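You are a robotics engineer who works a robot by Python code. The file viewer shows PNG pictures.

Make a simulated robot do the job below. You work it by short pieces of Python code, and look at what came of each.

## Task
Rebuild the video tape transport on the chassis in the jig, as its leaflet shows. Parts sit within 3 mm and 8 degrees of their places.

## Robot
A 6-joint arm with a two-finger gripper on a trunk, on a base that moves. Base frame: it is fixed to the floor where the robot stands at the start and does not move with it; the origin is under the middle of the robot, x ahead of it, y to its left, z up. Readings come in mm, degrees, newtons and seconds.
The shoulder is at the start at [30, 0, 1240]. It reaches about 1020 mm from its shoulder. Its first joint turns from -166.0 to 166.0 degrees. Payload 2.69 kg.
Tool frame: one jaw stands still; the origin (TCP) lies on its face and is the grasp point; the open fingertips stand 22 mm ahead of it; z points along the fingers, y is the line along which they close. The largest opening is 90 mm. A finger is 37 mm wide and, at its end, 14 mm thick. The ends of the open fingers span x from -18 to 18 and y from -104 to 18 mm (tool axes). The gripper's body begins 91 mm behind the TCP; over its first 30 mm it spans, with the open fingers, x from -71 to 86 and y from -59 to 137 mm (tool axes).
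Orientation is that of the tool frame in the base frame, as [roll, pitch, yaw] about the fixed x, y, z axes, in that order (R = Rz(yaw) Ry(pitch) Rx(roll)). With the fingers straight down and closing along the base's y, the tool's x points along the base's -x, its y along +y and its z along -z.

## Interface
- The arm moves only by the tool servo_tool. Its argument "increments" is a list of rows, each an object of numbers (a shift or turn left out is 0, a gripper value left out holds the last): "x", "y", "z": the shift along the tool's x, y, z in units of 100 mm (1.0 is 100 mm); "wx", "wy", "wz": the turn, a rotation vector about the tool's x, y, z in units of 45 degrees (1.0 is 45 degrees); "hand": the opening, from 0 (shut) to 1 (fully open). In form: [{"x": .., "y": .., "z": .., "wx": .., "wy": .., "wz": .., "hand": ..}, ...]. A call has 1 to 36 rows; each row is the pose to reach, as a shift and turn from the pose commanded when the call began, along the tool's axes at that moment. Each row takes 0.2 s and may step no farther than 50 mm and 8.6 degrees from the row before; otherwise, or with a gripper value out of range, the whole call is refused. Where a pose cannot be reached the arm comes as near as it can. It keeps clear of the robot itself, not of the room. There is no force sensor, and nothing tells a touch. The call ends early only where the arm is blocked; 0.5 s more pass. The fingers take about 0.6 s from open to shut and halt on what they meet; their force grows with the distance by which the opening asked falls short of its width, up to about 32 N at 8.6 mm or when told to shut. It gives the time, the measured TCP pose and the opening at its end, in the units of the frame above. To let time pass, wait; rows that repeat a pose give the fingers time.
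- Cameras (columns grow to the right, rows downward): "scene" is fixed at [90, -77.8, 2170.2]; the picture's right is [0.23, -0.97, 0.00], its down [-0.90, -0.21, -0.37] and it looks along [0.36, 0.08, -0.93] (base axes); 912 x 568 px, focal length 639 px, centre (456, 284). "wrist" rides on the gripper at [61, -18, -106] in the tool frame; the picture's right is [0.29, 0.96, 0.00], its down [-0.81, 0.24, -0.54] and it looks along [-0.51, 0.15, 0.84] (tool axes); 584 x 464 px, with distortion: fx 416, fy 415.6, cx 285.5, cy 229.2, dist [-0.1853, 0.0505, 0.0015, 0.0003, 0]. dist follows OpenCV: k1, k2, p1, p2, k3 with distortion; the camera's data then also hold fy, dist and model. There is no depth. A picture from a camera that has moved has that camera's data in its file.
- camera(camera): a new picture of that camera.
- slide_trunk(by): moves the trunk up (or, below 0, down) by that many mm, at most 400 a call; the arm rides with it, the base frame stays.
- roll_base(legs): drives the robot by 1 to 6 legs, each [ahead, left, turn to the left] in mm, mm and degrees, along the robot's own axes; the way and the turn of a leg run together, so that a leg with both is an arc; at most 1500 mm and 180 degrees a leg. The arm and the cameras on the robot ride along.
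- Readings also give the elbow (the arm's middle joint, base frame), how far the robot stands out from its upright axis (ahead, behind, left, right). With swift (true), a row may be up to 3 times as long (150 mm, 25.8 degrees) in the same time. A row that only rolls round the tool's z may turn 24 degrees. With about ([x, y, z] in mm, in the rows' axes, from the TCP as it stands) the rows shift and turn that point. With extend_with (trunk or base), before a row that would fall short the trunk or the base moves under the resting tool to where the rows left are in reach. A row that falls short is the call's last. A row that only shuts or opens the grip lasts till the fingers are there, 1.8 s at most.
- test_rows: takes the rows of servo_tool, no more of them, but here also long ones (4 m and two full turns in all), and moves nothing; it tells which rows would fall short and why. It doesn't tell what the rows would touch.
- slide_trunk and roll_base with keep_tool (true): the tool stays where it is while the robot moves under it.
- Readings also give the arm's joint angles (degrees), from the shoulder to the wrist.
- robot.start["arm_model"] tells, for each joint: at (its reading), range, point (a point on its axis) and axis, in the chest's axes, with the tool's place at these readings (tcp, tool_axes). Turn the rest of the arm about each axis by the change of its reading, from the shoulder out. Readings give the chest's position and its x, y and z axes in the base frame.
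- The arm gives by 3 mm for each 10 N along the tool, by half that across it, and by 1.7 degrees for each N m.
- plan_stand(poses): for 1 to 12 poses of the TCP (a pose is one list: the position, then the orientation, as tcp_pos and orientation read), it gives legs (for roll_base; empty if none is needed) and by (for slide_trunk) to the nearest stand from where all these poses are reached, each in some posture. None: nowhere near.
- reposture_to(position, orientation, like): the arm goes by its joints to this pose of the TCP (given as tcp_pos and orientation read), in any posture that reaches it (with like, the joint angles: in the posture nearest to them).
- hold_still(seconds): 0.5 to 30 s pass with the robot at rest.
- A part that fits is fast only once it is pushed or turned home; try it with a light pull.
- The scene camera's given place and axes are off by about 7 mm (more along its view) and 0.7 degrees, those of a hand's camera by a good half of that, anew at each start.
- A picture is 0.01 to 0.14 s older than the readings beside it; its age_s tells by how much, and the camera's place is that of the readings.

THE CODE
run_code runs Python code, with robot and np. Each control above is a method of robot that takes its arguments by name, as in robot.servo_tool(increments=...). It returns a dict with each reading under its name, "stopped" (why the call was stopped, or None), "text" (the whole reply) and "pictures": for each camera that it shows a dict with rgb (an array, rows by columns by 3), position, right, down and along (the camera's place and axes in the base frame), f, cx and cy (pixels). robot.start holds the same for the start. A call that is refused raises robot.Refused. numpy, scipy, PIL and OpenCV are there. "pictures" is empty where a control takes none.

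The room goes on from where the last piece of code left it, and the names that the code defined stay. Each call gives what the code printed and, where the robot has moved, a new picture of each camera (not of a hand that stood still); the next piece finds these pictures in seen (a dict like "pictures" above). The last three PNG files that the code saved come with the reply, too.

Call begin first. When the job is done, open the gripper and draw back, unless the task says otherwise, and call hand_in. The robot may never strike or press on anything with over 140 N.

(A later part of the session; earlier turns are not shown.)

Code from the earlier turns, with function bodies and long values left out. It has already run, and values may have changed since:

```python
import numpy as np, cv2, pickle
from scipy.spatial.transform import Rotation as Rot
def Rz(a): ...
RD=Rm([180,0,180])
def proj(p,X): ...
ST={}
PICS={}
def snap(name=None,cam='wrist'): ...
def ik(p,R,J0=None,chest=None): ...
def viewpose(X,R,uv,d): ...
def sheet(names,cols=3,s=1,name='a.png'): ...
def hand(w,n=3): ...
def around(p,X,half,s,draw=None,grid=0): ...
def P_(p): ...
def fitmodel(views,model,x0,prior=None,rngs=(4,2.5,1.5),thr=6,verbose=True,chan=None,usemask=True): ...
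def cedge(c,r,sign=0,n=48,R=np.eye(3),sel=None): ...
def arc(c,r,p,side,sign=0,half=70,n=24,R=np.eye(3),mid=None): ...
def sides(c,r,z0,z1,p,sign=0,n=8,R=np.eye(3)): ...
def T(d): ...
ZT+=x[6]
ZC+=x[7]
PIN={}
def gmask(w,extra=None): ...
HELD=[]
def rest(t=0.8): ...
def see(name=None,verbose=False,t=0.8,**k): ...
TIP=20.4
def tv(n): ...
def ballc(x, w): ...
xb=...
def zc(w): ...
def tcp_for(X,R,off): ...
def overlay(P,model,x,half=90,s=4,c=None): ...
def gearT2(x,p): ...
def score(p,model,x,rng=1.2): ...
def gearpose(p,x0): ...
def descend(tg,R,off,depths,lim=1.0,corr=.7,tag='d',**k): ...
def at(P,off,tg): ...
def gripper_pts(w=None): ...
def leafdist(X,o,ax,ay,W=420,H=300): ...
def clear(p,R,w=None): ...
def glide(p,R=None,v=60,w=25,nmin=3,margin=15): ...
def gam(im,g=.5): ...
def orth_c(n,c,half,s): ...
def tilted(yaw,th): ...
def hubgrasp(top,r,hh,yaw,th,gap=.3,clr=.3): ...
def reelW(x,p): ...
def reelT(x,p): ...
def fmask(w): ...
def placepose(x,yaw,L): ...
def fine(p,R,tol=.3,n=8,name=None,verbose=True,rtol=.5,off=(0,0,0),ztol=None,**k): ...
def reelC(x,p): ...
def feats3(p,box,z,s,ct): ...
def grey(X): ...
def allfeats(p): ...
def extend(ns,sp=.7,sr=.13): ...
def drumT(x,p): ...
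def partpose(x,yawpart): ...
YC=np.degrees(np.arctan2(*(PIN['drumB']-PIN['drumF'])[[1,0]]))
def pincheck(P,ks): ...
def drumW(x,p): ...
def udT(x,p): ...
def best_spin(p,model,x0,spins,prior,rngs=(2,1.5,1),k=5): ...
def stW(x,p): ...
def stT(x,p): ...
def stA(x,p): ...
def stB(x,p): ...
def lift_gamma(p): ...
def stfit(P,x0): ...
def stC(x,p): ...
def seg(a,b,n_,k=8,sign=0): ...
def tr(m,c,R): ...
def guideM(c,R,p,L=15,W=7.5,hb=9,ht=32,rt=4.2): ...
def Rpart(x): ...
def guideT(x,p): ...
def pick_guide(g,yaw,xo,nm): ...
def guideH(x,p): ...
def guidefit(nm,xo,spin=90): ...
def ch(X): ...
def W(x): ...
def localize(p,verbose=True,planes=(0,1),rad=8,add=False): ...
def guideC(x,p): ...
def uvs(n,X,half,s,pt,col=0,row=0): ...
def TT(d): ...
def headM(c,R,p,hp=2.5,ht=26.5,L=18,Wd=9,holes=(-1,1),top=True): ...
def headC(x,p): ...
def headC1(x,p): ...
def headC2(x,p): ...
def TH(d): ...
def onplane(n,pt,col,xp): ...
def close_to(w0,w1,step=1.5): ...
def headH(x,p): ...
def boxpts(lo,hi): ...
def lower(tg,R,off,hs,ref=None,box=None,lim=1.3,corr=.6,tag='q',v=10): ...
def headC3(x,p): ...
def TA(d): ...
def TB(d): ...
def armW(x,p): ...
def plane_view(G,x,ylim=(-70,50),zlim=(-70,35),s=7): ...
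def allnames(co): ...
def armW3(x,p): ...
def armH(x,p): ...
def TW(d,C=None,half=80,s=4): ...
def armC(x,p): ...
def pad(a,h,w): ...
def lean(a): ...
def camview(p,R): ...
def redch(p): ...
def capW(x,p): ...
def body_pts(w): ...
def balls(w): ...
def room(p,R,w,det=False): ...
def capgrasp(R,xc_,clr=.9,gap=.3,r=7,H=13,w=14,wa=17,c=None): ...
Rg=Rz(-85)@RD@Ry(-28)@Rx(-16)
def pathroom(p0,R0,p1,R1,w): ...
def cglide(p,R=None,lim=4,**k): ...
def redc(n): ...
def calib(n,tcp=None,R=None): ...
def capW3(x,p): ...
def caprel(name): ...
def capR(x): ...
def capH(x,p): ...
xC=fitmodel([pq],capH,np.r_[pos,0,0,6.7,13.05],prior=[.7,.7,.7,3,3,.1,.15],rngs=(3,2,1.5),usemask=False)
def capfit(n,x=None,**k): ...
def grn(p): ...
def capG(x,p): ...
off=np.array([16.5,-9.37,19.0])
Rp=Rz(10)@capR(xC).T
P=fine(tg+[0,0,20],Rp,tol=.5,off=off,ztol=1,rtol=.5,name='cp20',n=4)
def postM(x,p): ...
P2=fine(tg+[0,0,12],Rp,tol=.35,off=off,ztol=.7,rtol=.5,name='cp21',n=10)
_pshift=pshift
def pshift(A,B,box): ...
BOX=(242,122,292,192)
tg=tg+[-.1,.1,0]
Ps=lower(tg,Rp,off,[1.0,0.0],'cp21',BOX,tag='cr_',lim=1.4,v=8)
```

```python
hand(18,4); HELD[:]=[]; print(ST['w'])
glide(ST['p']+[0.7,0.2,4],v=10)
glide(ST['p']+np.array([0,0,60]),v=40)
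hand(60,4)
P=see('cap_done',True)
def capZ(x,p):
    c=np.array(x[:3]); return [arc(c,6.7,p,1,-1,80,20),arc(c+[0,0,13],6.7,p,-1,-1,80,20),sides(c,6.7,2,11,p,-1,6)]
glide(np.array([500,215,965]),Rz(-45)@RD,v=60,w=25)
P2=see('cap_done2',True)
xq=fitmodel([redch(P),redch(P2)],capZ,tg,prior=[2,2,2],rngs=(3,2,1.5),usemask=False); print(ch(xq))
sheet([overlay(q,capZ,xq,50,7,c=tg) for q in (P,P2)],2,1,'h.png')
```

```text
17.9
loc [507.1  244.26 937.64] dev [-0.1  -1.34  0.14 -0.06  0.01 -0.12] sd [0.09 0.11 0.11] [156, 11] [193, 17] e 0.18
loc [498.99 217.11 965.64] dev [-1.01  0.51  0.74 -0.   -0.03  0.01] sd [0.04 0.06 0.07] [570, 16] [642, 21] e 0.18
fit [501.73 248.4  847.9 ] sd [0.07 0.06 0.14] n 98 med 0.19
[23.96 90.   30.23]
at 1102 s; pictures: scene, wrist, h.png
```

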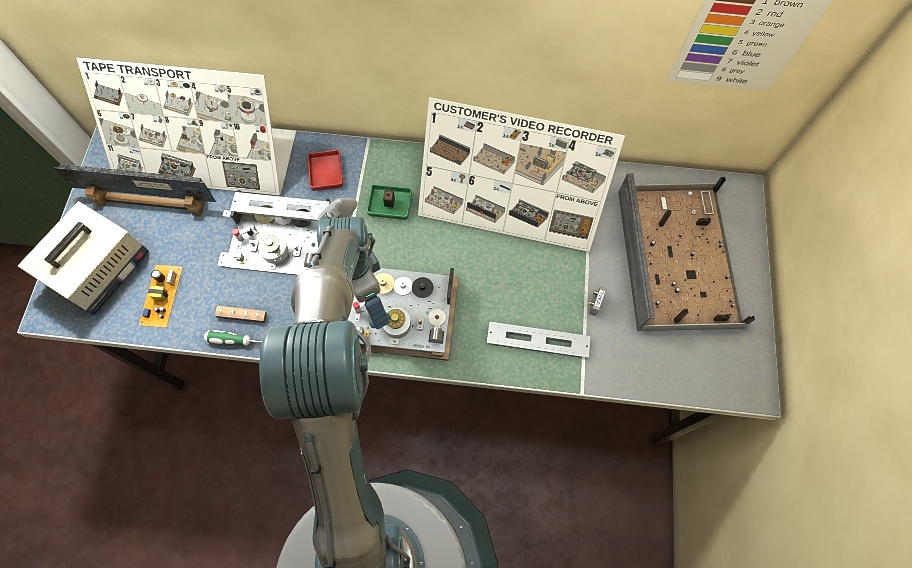

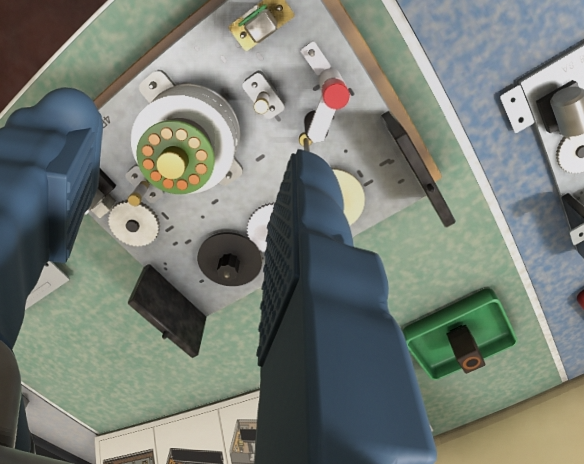

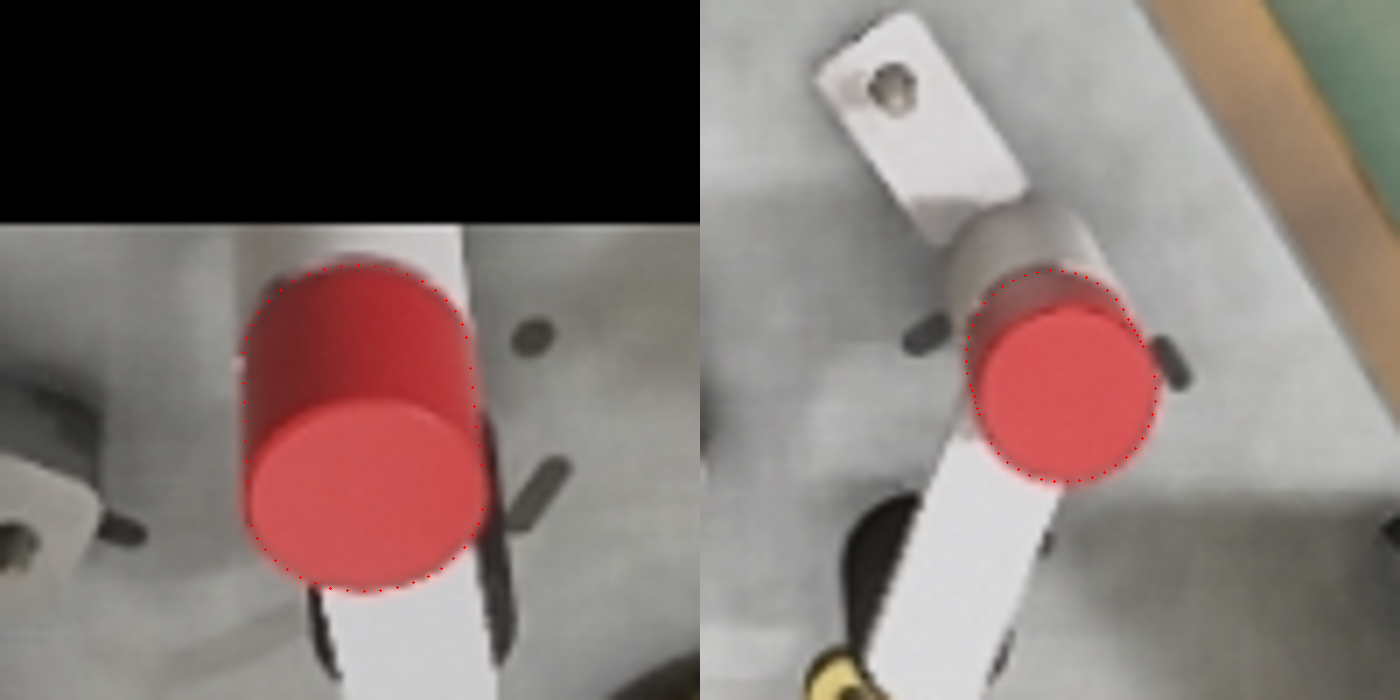

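```python
pegL=W([99.6,108.2,48]); pegR=W([99.6,-108.2,48])
plan={}
for k,X,yaw in [('pl0',pegL,-5),('pl1',pegL,70),('pr0',pegR,-5),('pr1',pegR,-80),('pr2',pegR,70)]:
    R_=Rz(yaw)@RD; uv=(190,230)
    p_=viewpose(X,R_,uv,150); d=150
    while p_[2]<918: d+=1; p_=viewpose(X,R_,uv,d)
    plan[k]=(p_,R_); print(k,p_,d,ch(p_),clear(p_,R_,62),ik(p_,R_)[0])
```

```text
pl0 [527.89 309.78 918.55] 203 [ 57.42 147.72 100.88] {'leaf1': np.float64(280.0), 'leaf2': np.float64(269.0), 'back': np.float64(368.0), 'right': np.float64(907.0)} [-27.1   38.98   0.    97.64   0.16  43.28  31.18]
pl1 [529.58 239.43 918.55] 203 [ 50.51  77.69 100.88] {'leaf1': np.float64(349.0), 'leaf2': np.float64(208.0), 'back': np.float64(359.0), 'right': np.float64(838.0)} [-20.39  36.28   0.   103.06   0.18  40.57 -50.56]
pr0 [554.32  95.   918.55] 203 [ 57.42 -68.68 100.88] {'leaf1': np.float64(385.0), 'leaf2': np.float64(237.0), 'back': np.float64(367.0), 'right': np.float64(691.0)} [ -4.89  35.76   0.   104.17   0.21  40.02   8.92]
pr1 [621.84 114.84 918.55] 203 [126.86 -57.23 100.88] {'leaf1': np.float64(379.0), 'leaf2': np.float64(118.0), 'back': np.float64(225.0), 'right': np.float64(721.0)} [-6.29 43.19  0.   89.27  0.18 47.48 85.36]
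pr2 [556.02  24.65 918.55] 203 [  50.51 -138.71  100.88] {'leaf1': np.float64(512.0), 'leaf2': np.float64(178.0), 'back': np.float64(358.0), 'right': np.float64(622.0)} [  2.57  35.9    0.   103.93   0.22  40.14 -73.54]
at 1102 s; pictures: none, as the robot has not moved
```

```python
for k in ['pl0','pl1','pr2','pr0','pr1']:
    p_,R_=plan[k]
    glide(p_+[0,0,4],R_,v=100,w=45); see(k,True)
sheet([gam(around(n,pegL if n[1]=='l' else pegR,22,9),.5) for n in ['pl0','pl1','gl_done','pa_done','pr0','pr1','pr2','pa_done']],4,1,'h.png')
```

```text
loc [528.06 309.35 922.32] dev [ 1.76 -1.25  0.12 -0.01  0.02 -0.04] sd [0.06 0.08 0.08] [231, 0] [282, 1] e 0.18
loc [529.07 239.33 922.28] dev [-0.23  0.23 -0.12  0.04 -0.12 -0.01] sd [0.09 0.07 0.08] [248, 0] [277, 12] e 0.18
loc [555.41  26.54 922.64] dev [ 0.71  0.24 -0.06  0.01 -0.06 -0.06] sd [0.05 0.04 0.07] [333, 0] [420, 2] e 0.22
loc [555.07  93.99 922.9 ] dev [ 0.37  0.29 -1.    0.02 -0.03 -0.09] sd [0.06 0.06 0.08] [298, 15] [349, 19] e 0.21
loc [622.32 114.4  921.27] dev [-0.28 -0.1   0.47 -0.    0.05 -0.09] sd [0.08 0.04 0.06] [478, 11] [531, 16] e 0.22
at 1122 s; pictures: scene, wrist, h.png
```

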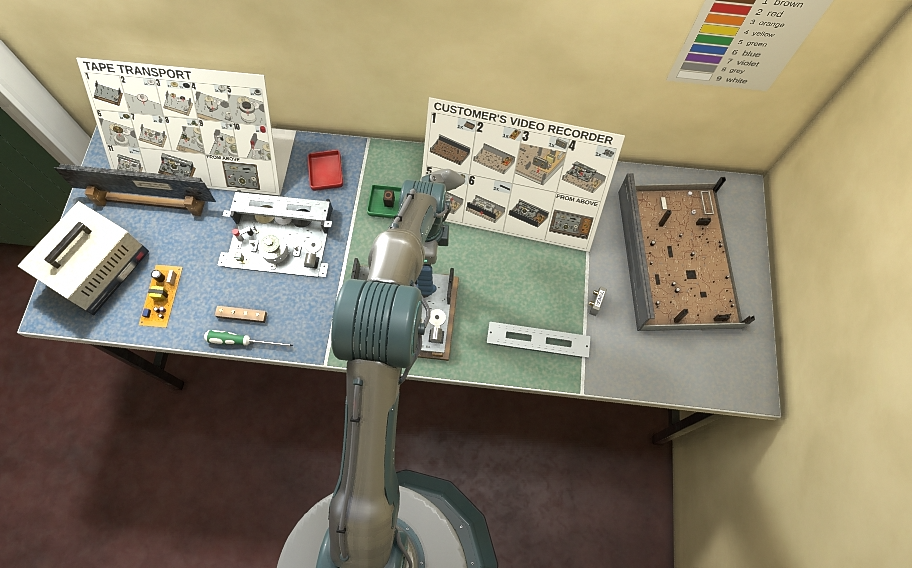

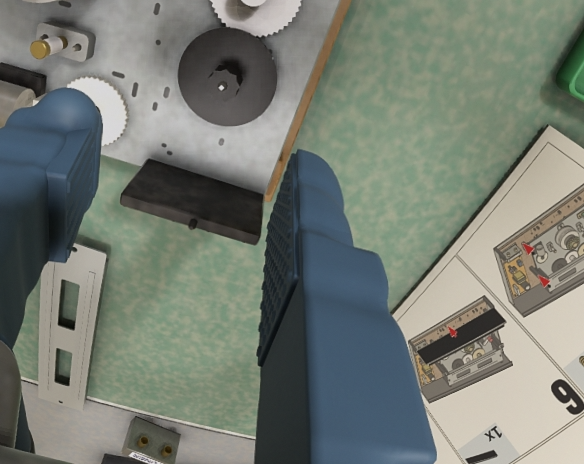

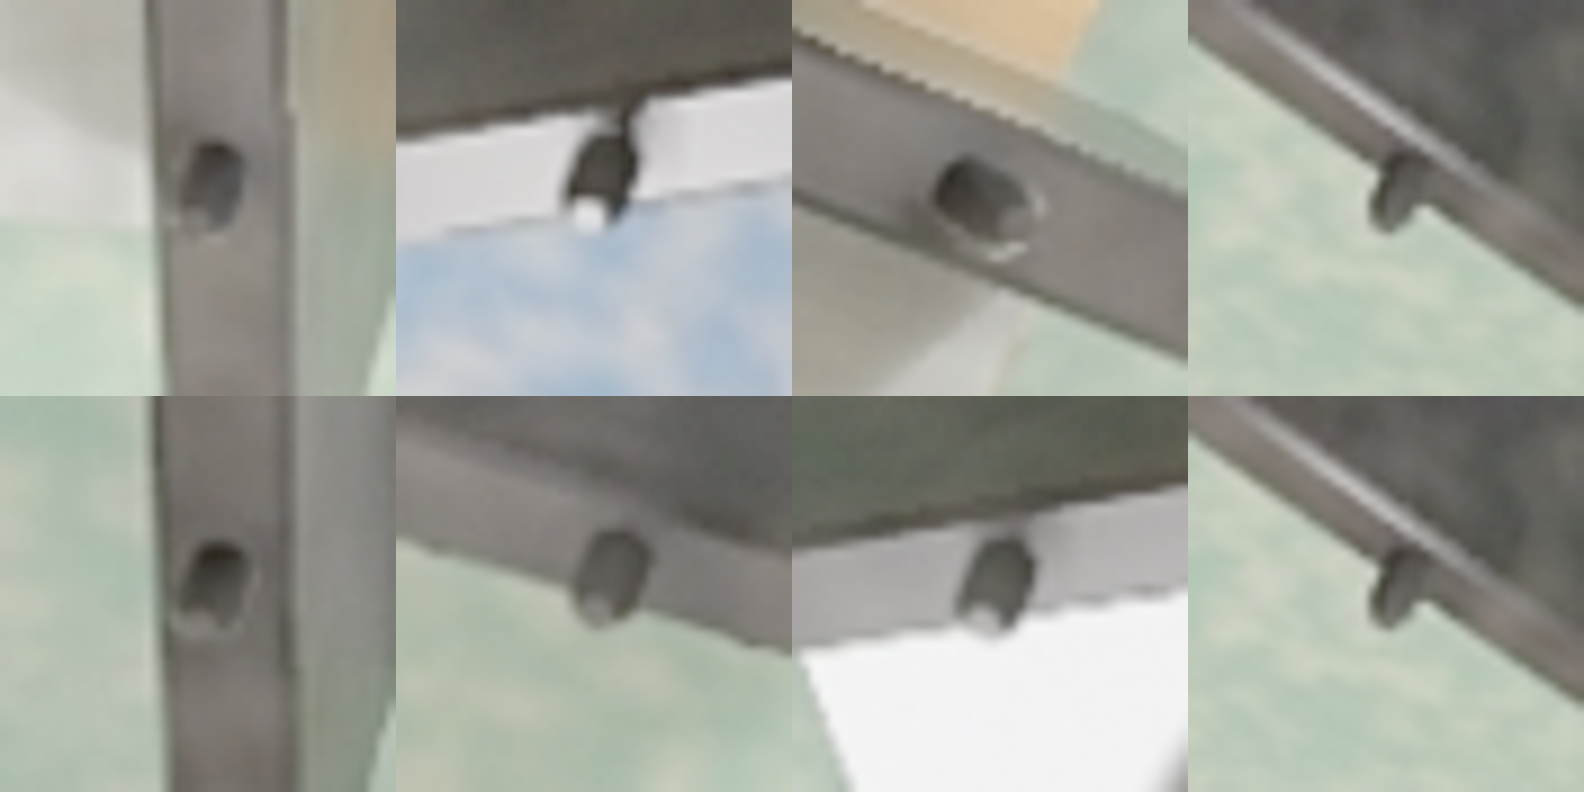

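```python
tl=T({'pl0':uvs('pl0',pegL,22,9,(197,220),0,0),'pl1':uvs('pl1',pegL,22,9,(589,214),1,0),'gl_done':uvs('gl_done',pegL,22,9,(1018,216),2,0)})
tr_=T({'pr0':uvs('pr0',pegR,22,9,(197,618),0,1),'pr1':uvs('pr1',pegR,22,9,(598,607),1,1),'pr2':uvs('pr2',pegR,22,9,(985,620),2,1),'pa_done':uvs('pa_done',pegR,22,9,(1386,615),3,1)})
print(ch(tl),ch(tr_),np.linalg.norm(tl-tr_))
def wallM(x,p,s_):
    out=[tr(seg([70,s_*x[1]+k*x[3],x[2]],[128,s_*x[1]+k*x[3],x[2]],[0,k,0],30),W([0,0,0]),Rz(YC)) for k in (-1,1)]
    c=W([x[0],s_*x[1],x[2]]); return out+[sides(c,x[4],1,4,p,1,5),arc(c,x[4],p,1,1,70,10)]
for s_,ns in [(1,['pl0','pl1','gl_done']),(-1,['pr0','pr1','pr2'])]:
    xw=fitmodel([lift_gamma(PICS[n]) for n in ns],lambda x,p:wallM(x,p,s_),[100,108,43,3.6,2],prior=[1,1,2,1,.5],rngs=(2.5,1.5,1.2),usemask=False)
Bc=np.array([535,-165,ZT+10])
for k,p_,yaw in [('br0',(470,-50,905),0),('br1',(490,-250,905),0),('br2',(545,-110,905),-85),('br3',(555,-250,905),95)]:
    R_=Rz(yaw)@RD; p_=np.array(p_,float); plan[k]=(p_,R_); print(k,clear(p_,R_,62),ik(p_,R_)[0],proj(camview(p_,R_),np.array([[524,-52,ZT+10],[545,-275,ZT+10]])).round().tolist())
```

```text
[574.94 275.73 867.16] maxerr 0.2
[601.24  61.15 866.91] maxerr 0.4
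[ 99.97 108.18  49.49] [  99.86 -108.     49.24] 216.18791431848578
fit [100.04 108.1   43.56   3.92   1.65] sd [0.08 0.03 0.16 0.03 0.05] n 197 med 0.27
fit [ 99.96 107.95  44.07   3.19   1.83] sd [0.05 0.03 0.06 0.03 0.04] n 222 med 0.19
br0 {'leaf1': np.float64(541.0), 'leaf2': np.float64(301.0), 'back': np.float64(469.0), 'right': np.float64(557.0)} [ 12.17  30.29   0.   118.61   0.24  31.04 -13.19] [[253.0, 196.0], [-83.0, 140.0]]
br1 {'leaf1': np.float64(704.0), 'leaf2': np.float64(287.0), 'back': np.float64(473.0), 'right': np.float64(356.0)} [ 31.92  39.59   0.    99.61   0.21  40.78 -32.89] [[536.0, 247.0], [216.0, 187.0]]
br2 {'leaf1': np.float64(617.0), 'leaf2': np.float64(179.0), 'back': np.float64(329.0), 'right': np.float64(508.0)} [ 16.49  38.6    0.   101.57   0.2   39.78  67.55] [[284.0, -4.0], [201.0, 316.0]]
br3 {'leaf1': np.float64(754.0), 'leaf2': np.float64(175.0), 'back': np.float64(392.0), 'right': np.float64(353.0)} [  28.67   45.64    0.     87.18    0.18   47.16 -124.61] [[227.0, 353.0], [316.0, 79.0]]
at 1122 s; pictures: none, as the robot has not moved
```

```python
PIN['pegL']=np.r_[W([100,108.1,0])[:2],1.8]; PIN['pegR']=np.r_[W([99.95,-108,0])[:2],1.8]
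plan['br0']=(np.array([465,-40,905.]),Rz(0)@RD); plan['br1']=(np.array([480,-220,905.]),Rz(0)@RD)
plan['br2']=(np.array([570,-100,905.]),Rz(-85)@RD)
plan['br4']=(np.array([610,-160,905.]),Rz(-170)@RD)
print(clear(*plan['br4'],62),ik(*plan['br4']))
glide(np.array([520,0,925.]),Rz(-20)@RD,v=110,w=45)
for k in ['br0','br1','br2','br4']:
    glide(*plan[k],v=110,w=45); see(k,True)
sheet(['br0','br1','br2','br4'],2,1.6,'h.png')
```

```text
{'leaf1': np.float64(622.0), 'leaf2': np.float64(175.0), 'back': np.float64(329.0), 'right': np.float64(376.0)} (array([ 19.07,  47.09,   0.  ,  84.14,   0.17,  48.72, 150.01]), np.float64(6.619485352124041e-14))
loc [464.15 -38.95 906.05] dev [ 0.25  0.65  0.55 -0.15  0.12 -0.05] sd [0.05 0.05 0.08] [313, 8] [350, 11] e 0.19
loc [ 480.77 -219.59  904.3 ] dev [-1.13  0.71 -0.1  -0.14  0.12 -0.07] sd [0.04 0.04 0.06] [377, 0] [443, 0] e 0.22
loc [ 571.33 -101.31  904.88] dev [ 0.13 -0.41 -0.82  0.12  0.01 -0.01] sd [0.06 0.05 0.1 ] [338, 0] [384, 0] e 0.31
loc [ 610.41 -159.7   906.4 ] dev [-0.09  0.9  -1.2  -0.01  0.05 -0.18] sd [0.08 0.04 0.08] [243, 0] [295, 0] e 0.34
at 1140 s; pictures: scene, wrist, h.png
```

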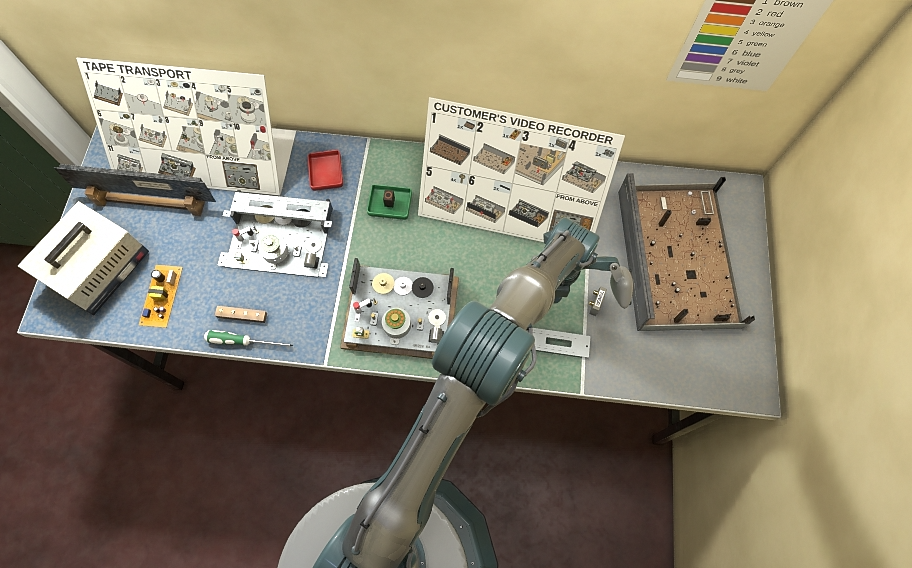

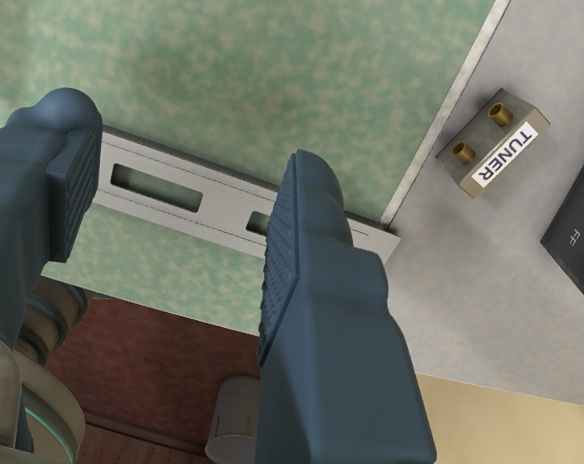

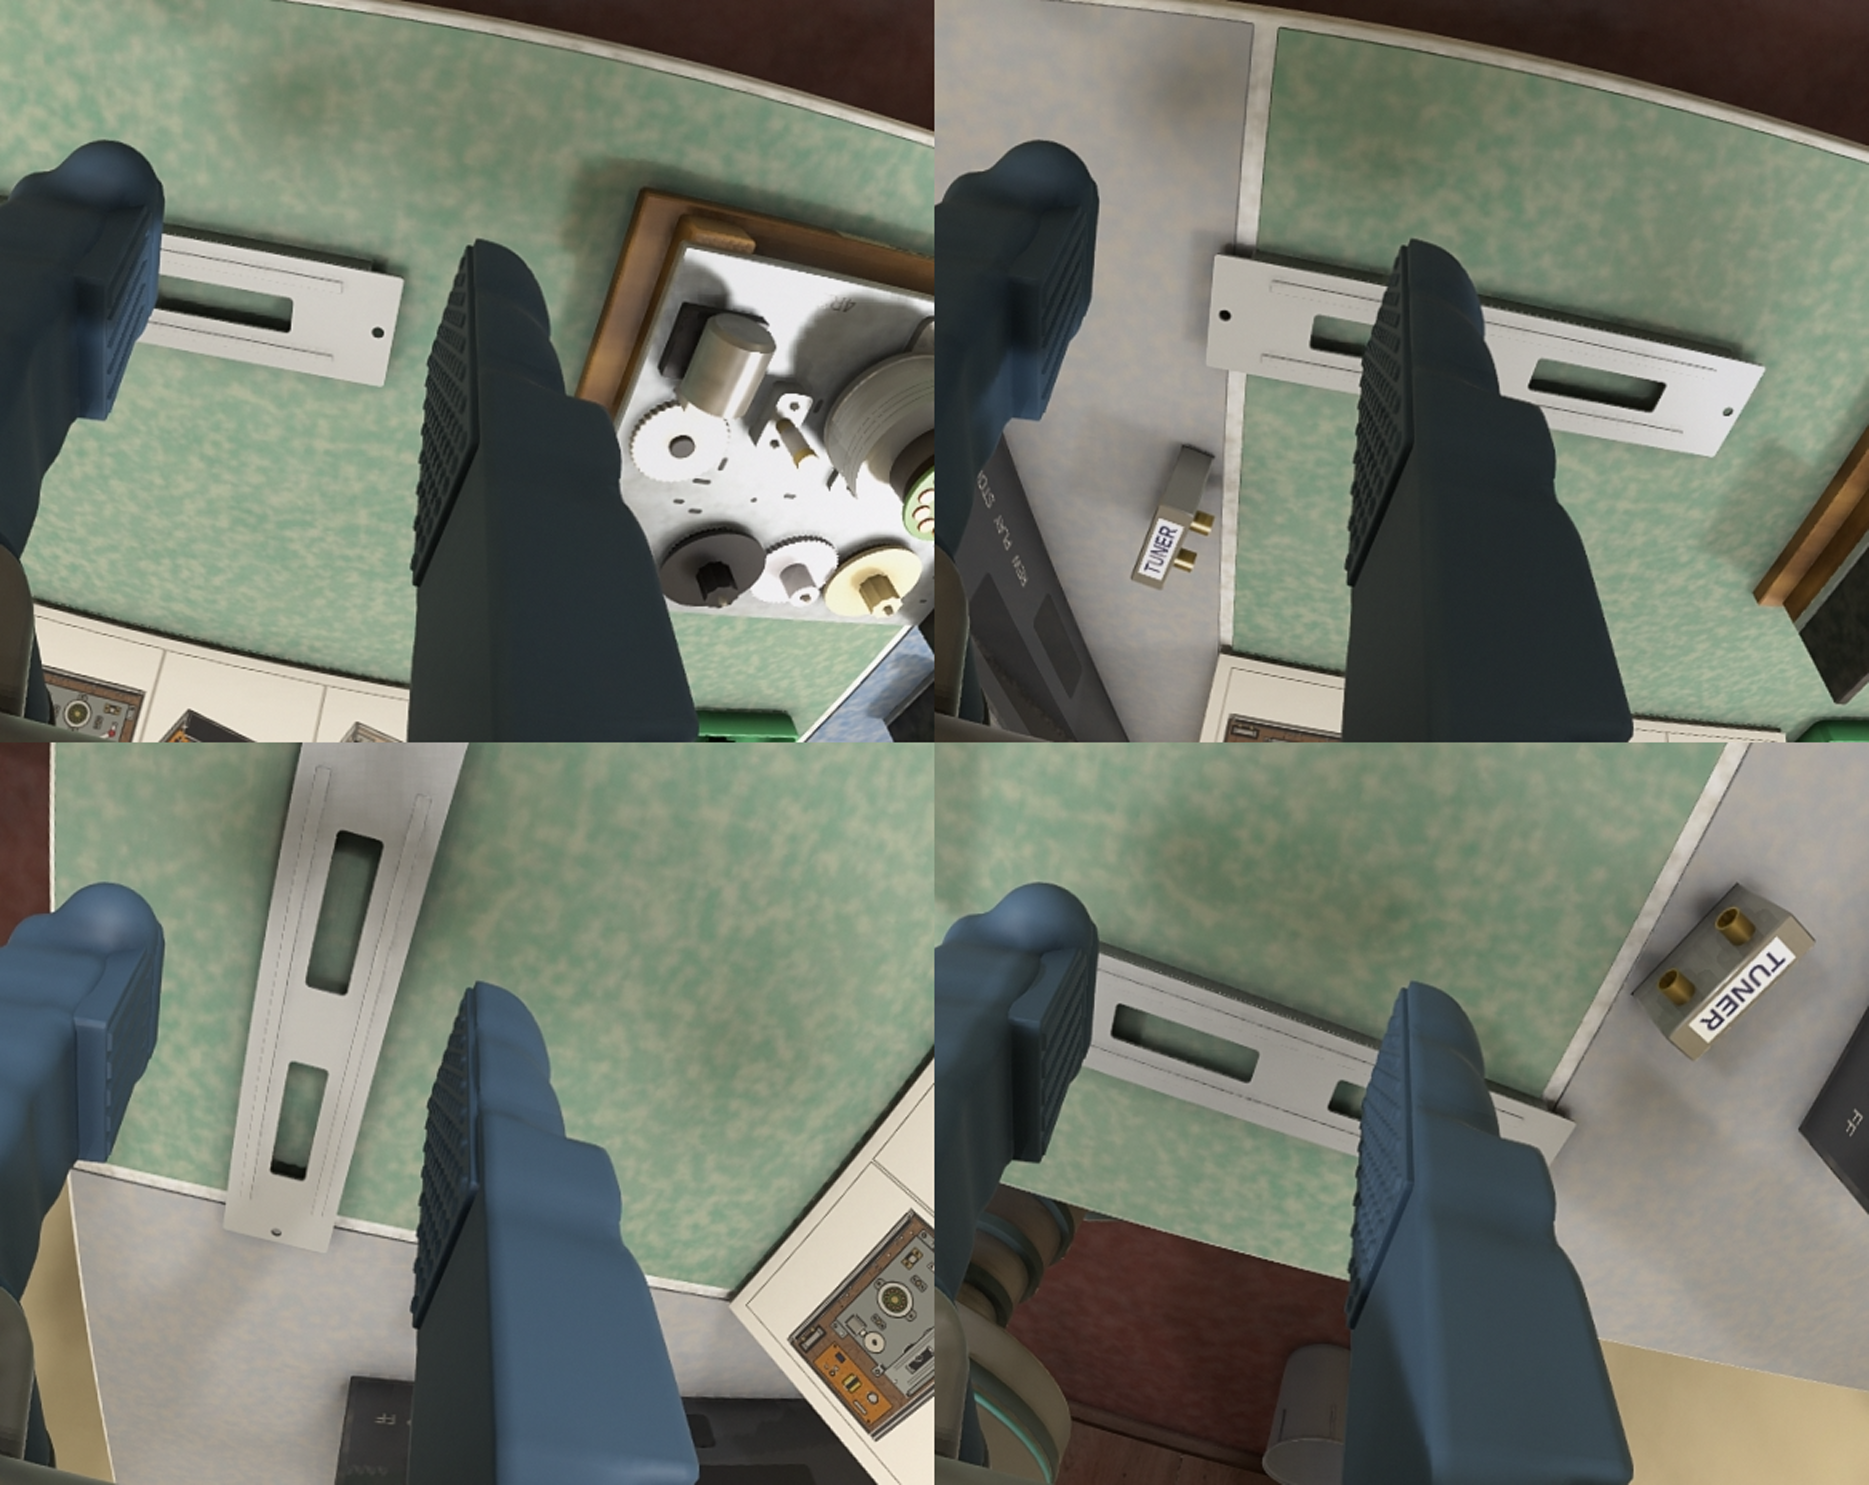

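```python
hL=T({'br0':(235.5,207.5),'br1':(495.7,257)}); hR=T({'br1':(181.3,197),'br2':(172.5,306)}); print(np.linalg.norm(hL-hR),hL[2]-ZT,hR[2]-ZT)
dd=hL-hR; yb=np.degrees(np.arctan2(-dd[0],dd[1])); cb_=(hL+hR)/2; print(cb_,yb)
# x: cx,cy,h,yaw, front x, back x, half length, half hole pitch, hole r, window x0,x1, window y in, y out
def brW(x,p):
    c=np.array([x[0],x[1],ZT+x[2]]); R=Rz(x[3]); out=[]
    for s_ in (-1,1):
        out+=[cedge(c+R@[0,s_*x[7],0],x[8],1,16),tr(seg([-18,s_*x[6],0],[18,s_*x[6],0],[0,s_,0],12,-1),c,R)]
        out+=[tr(seg([x[9],s_*22,0],[x[9],s_*62,0],[-1,0,0],10,1),c,R),tr(seg([x[10],s_*22,0],[x[10],s_*62,0],[1,0,0],10,1),c,R)]
        out+=[tr(seg([-4,s_*x[11],0],[4,s_*x[11],0],[0,-s_,0],5,1),c,R),tr(seg([-4,s_*x[12],0],[4,s_*x[12],0],[0,s_,0],5,1),c,R)]
    out+=[tr(seg([x[4],-110,0],[x[4],110,0],[-1,0,0],50,-1),c,R),tr(seg([x[5],-110,0],[x[5],110,0],[1,0,0],50,-1),c,R)]
    return out
def rot_ortho(n,c,yaw,hx,hy,s):
    A,B=np.meshgrid(np.arange(hy,-hy,-1/s),np.arange(hx,-hx,-1/s)); X=np.array(c)+np.c_[B.ravel(),A.ravel(),0*A.ravel()]@Rz(yaw).T
    uv=proj(P_(n),X).reshape(A.shape+(2,)).astype('float32'); im=cv2.remap(P_(n)['rgb'],uv[...,0],uv[...,1],cv2.INTER_CUBIC).copy()
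    for a in range(-hy//10*10+10,hy,10): cv2.line(im,(int((hy-a)*s),0),(int((hy-a)*s),8),(255,0,0))
    for b in range(-hx//10*10+10,hx,10): cv2.line(im,(0,int((hx-b)*s)),(10,int((hx-b)*s)),(255,0,0))
    return im
sheet([rot_ortho(n,cb_,yb,40,130,6) for n in ['br1','br2','br4','a4']],1,1,'h.png')
```

```text
[529.39 -48.84 794.59] maxerr 0.0
[ 547.78 -263.52  794.41] maxerr 0.1
215.46307942916988 10.980133815312797 10.796816200443004
[ 538.58 -156.18  794.5 ] 4.896544643582736
at 1140 s; pictures: h.png
```

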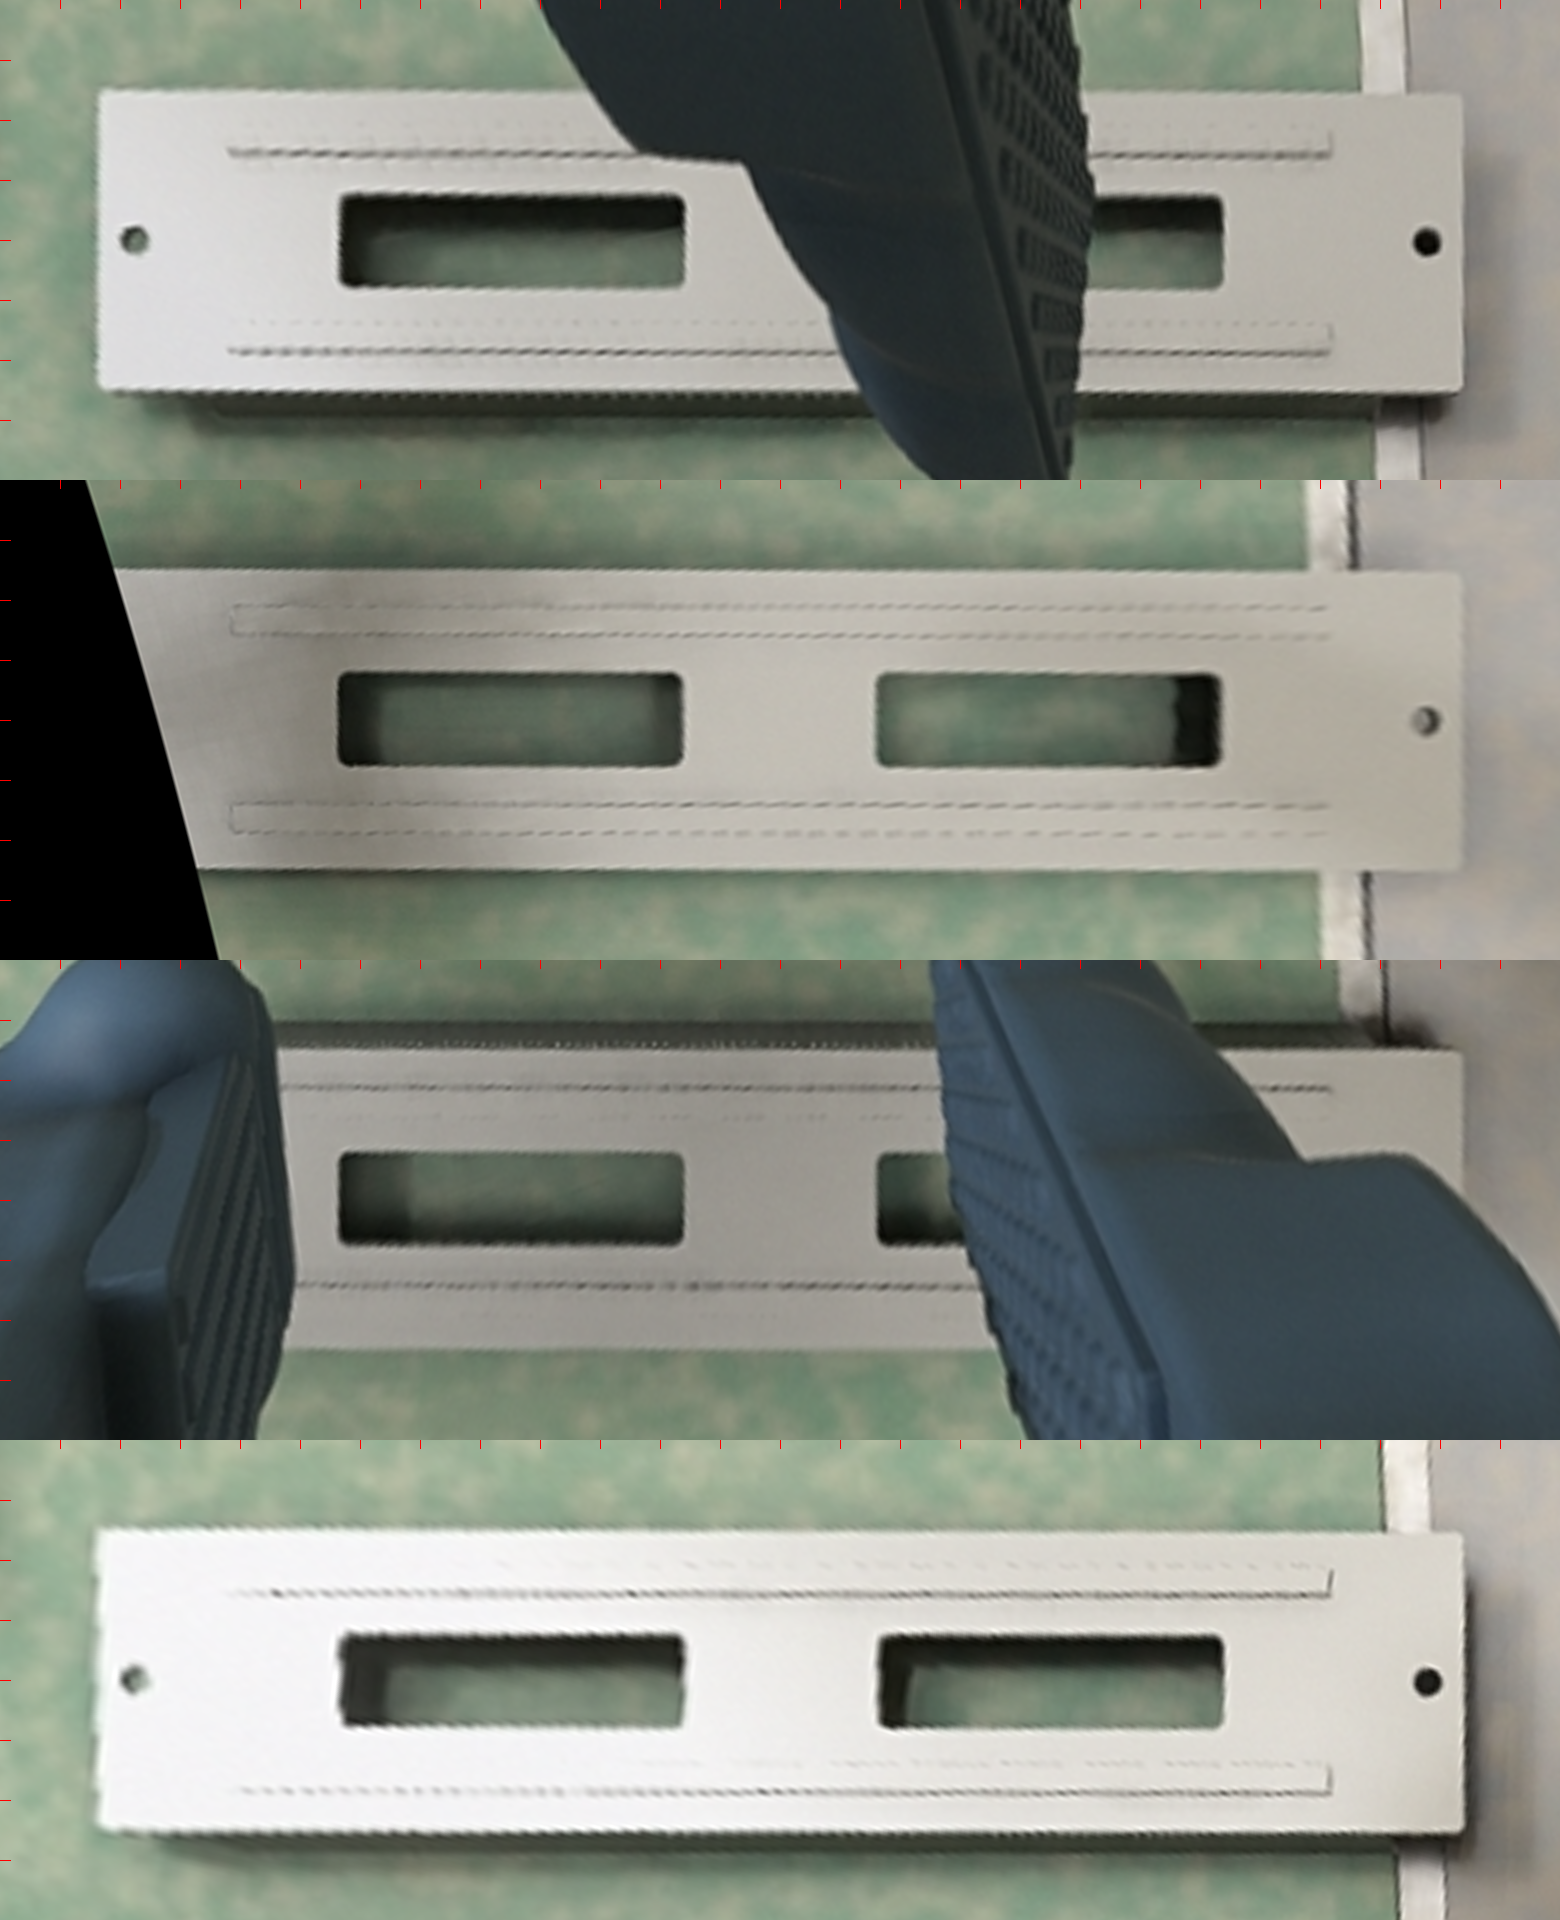

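```python
VB=[PICS[n] for n in ['br0','br1','br2','br4']]
xB=fitmodel(VB,brW,[cb_[0],cb_[1],10.9,yb,-25,25,114,108,2.3,-8,8,16,74],prior=[2,2,2,1,1,1,1,1,1,1,1,1,1],rngs=(3,2,1.5))
for w_ in (40,45,50,52,54,58,62,70): print(w_,round(zc(w_),2),round(TIP-zc(w_),2),ballc(xb,w_).round(1))
for th in (0,2,3,4,5,6,7):
    t=np.radians(th); print(th,[round((TIP-zc(w_))*np.cos(t)-(w_+9)*np.sin(t),1) for w_ in (49.5,53,56)])
```

```text
fit [ 538.62 -156.16   10.54    4.81  -25.04   24.98  113.92  107.88    2.33   -7.92    7.85   16.05   73.75] sd [0.07 0.03 0.04 0.02 0.07 0.07 0.06 0.07 0.05 0.08 0.08 0.07 0.07] n 529 med 0.09
40 7.69 12.71 [ 11.1 -51.8  11.4]
45 7.5 12.9 [ 11.1 -56.8  11.1]
50 7.01 13.39 [ 11.1 -61.8  10.5]
52 6.74 13.66 [ 11.1 -63.8  10.2]
54 6.42 13.98 [ 11.1 -65.8   9.9]
58 5.63 14.77 [ 11.1 -69.8   9.1]
62 4.65 15.75 [ 11.1 -73.8   8. ]
70 2.08 18.32 [ 11.1 -81.8   5.4]
0 [np.float64(13.3), np.float64(13.8), np.float64(14.4)]
2 [np.float64(11.3), np.float64(11.6), np.float64(12.1)]
3 [np.float64(10.2), np.float64(10.6), np.float64(10.9)]
4 [np.float64(9.2), np.float64(9.5), np.float64(9.8)]
5 [np.float64(8.2), np.float64(8.4), np.float64(8.6)]
6 [np.float64(7.1), np.float64(7.3), np.float64(7.5)]
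7 [np.float64(6.1), np.float64(6.2), np.float64(6.3)]
at 1140 s; pictures: none, as the robot has not moved
```

```python
Bt=np.array([xB[0],xB[1],ZT+xB[2]])
pg,Rg=hubgrasp(Bt,25.0,xB[2],xB[3]-90,4.0,gap=.4,clr=.7); print(pg,clear(pg,Rg,56),ik(pg,Rg)[0])
cb=pg+Rg@[0,-59,zc(50)]; print('capsule centre over bench',cb[2]-ZT,'at 56',(pg+Rg@[0,-65,zc(56)])[2]-ZT)
pf=tcp_for(W([100,0,46.3]),Rz(YC-xB[3])@Rg,Rg.T@(Bt-pg)); print(pf,clear(pf,Rz(YC-xB[3])@Rg,56),ik(pf,Rz(YC-xB[3])@Rg)[0])
hand(57,3)
glide(pg+[0,0,90],Rg,v=80,w=40)
glide(pg+[0,0,30],Rg,v=60)
P=fine(pg+[0,0,16],Rg,tol=.5,ztol=1,rtol=.25,name='br5',n=5)
def brW4(x,p): return brW(np.r_[x,xB[4:]],p)
xq=fitmodel([P],brW4,xB[:4],prior=[1,1,1,1],rngs=(3,2,1.5))
```

```text
[ 562.9  -154.12  804.64] {'leaf1': np.float64(631.0), 'leaf2': np.float64(124.0), 'back': np.float64(323.0), 'right': np.float64(462.0)} [20.76 50.6   0.   97.25  3.83 28.55 60.32]
capsule centre over bench 9.91867230281855 at 56 10.461860371420926
[612.38 171.34 874.46] {'leaf1': np.float64(329.0), 'leaf2': np.float64(115.0), 'back': np.float64(236.0), 'right': np.float64(780.0)} [-11.99  45.3    0.    93.61  -0.46  37.    94.53]
fine err [ 0.35  0.08 -0.29] [-0.05 -0.21  0.01] n [213, 0] sd [0.05 0.04 0.09] it 3 
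fit [ 538.6  -156.24   10.48    4.79] sd [0.02 0.09 0.1  0.02] n 150 med 0.11
at 1152 s; pictures: scene, wrist
```

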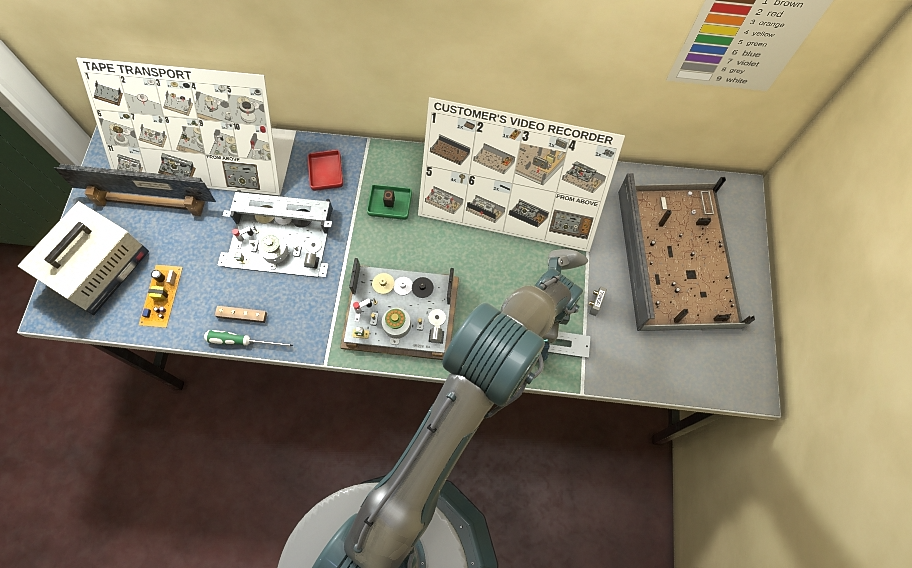

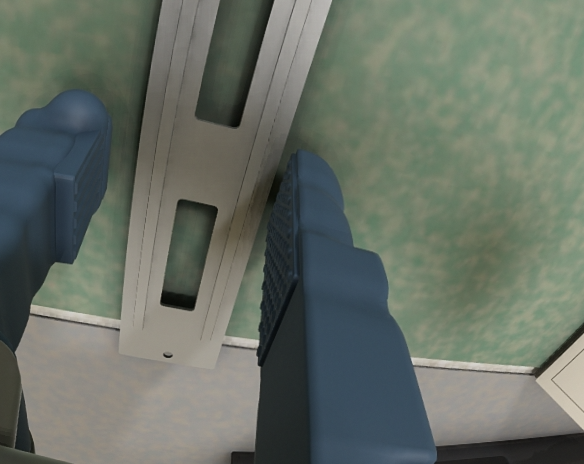

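```python
ny=np.r_[Rg[:2,1],0]
glide(pg+[0,0,4]+.6*ny,Rg,v=15); P=see('br6'); print(P['tv']-pg)
for i in range(5):
    glide(pg+.2*ny+[0,0,-.1],Rg,v=8); P=see('br6'); e=P['tv']-pg; er=np.degrees(Rot.from_matrix(P['Rv']@Rg.T).as_rotvec())
    hc_=(P['tv']+P['Rv']@[0,-59,zc(50)])[2]-ZT; tip=(P['tv']+P['Rv']@[0,.3,TIP])[2]-ZT
    print(e,er,'capsule',hc_,'tip',tip)
    if hc_<10.05 and tip>0 and abs(e@ny)<.8: break
```

```text
[ 0.2  -0.99  5.04]
[ 0.03 -0.15  0.21] [-0.1   0.31  0.02] capsule 10.458434976382364 tip 0.902869048551338
[ 1.01 -0.08 -0.52] [ 0.02 -0.13  0.  ] capsule 9.26419966250262 tip 0.18400449261173435
[0.41 0.77 0.02] [ 0.05 -0.13  0.03] capsule 9.80141188578898 tip 0.7241127911746617
at 1159 s; pictures: scene, wrist
```

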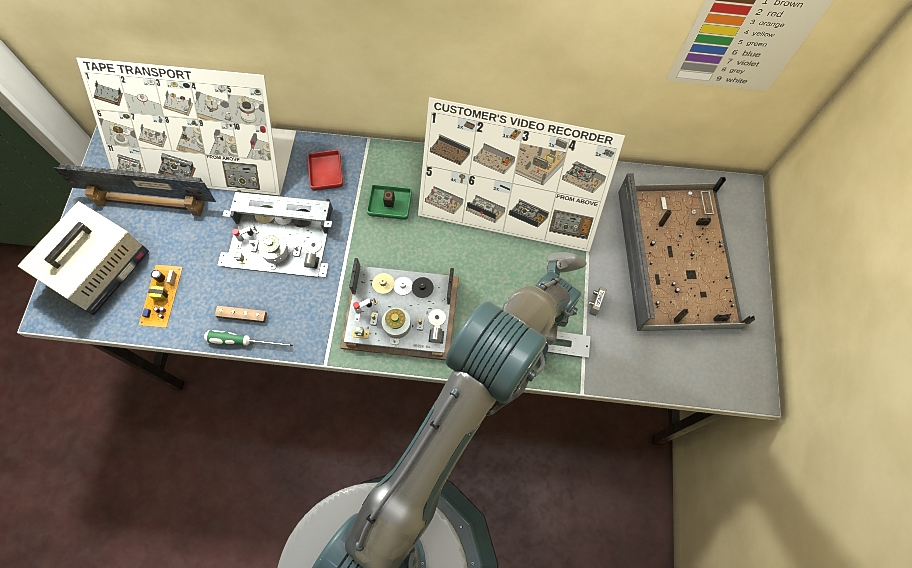

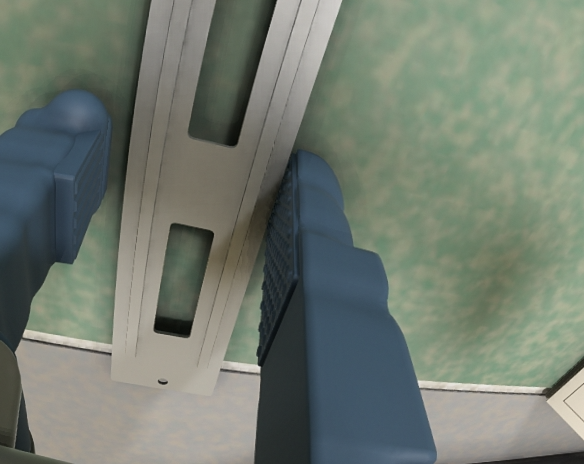

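```python
hand(52,4); print(ST['w'])
hand(45,6); print(ST['w'])
P=see('br7'); print(ST['w'],P['tv']-pg)
xq=fitmodel([P],brW4,xB[:4],prior=[1,1,1,1],rngs=(3,2,1.5))
R0b=P['Rv'].T@Rz(xq[3]); pos=P['Rv'].T@(np.array([xq[0],xq[1],ZT+xB[2]])-P['tv']); print(pos)
def brR(x): return R0b@Rot.from_rotvec(np.radians(x[3:6])).as_matrix()
def brH(x,p):
    c=np.array(x[:3]); R=brR(x); out=[]; B=xB
    out+=[arc(c+R@[0,-B[7],0],B[8],p,1,0,80,10,R),arc(c+R@[0,-B[7],0],B[8],p,-1,0,80,10,R),tr(seg([-20,-B[6],0],[20,-B[6],0],[0,-1,0],16),c,R)]
    for s_ in (-1,1):
        b=62 if s_<0 else 55
        out+=[tr(seg([-7.89,s_*22,0],[-7.89,s_*b,0],[-1,0,0],16),c,R),tr(seg([7.89,s_*22,0],[7.89,s_*b,0],[1,0,0],16),c,R)]
    out+=[tr(seg([-4,16.05,0],[4,16.05,0],[0,-1,0],8),c,R),tr(seg([-4,-16.05,0],[4,-16.05,0],[0,1,0],8),c,R)]
    out+=[tr(seg([-25,-110,0],[-25,55,0],[-1,0,0],60),c,R),tr(seg([25,-110,0],[25,55,0],[1,0,0],60),c,R)]
    return out
def brfit(n,x,prior=(1,1,1,1,1,1),**k):
    q=tv(n); q['mask']=MB
    return fitmodel([q],brH,x,prior=list(prior),rngs=(3,2,1.5),**k)
HELD[:]=[]; MB=gmask(49)
x7=brfit('br7',np.r_[pos,0,0,0])
glide(ST['p']+[0,0,4],v=6); rest(); snap('br8'); print(ST['w'])
x8=brfit('br8',x7)
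a=PICS['br8']['rgb'].copy(); a[MB==0]//=2
for m in brH(x8,tv('br8')):
    for u,v in proj(tv('br8'),m[0]): cv2.circle(a,(int(round(u)),int(round(v))),0,(255,0,0),-1)
sheet([a],1,2,'h.png')
```

```text
51.9
49.4
49.4 [0.54 0.82 0.03]
fit [ 539.61 -156.07   10.46    4.74] sd [0.02 0.09 0.1  0.02] n 121 med 0.11
[ -0.81 -24.66   8.81]
fit [ -0.73 -24.68   8.86  -0.01   0.16  -0.  ] sd [0.08 0.02 0.11 0.06 0.38 0.02] n 180 med 0.12
49.4
fit [ -0.39 -24.68   8.83  -0.13   0.02   0.  ] sd [0.1  0.02 0.11 0.07 0.35 0.02] n 175 med 0.11
at 1164 s; pictures: scene, wrist, h.png
```

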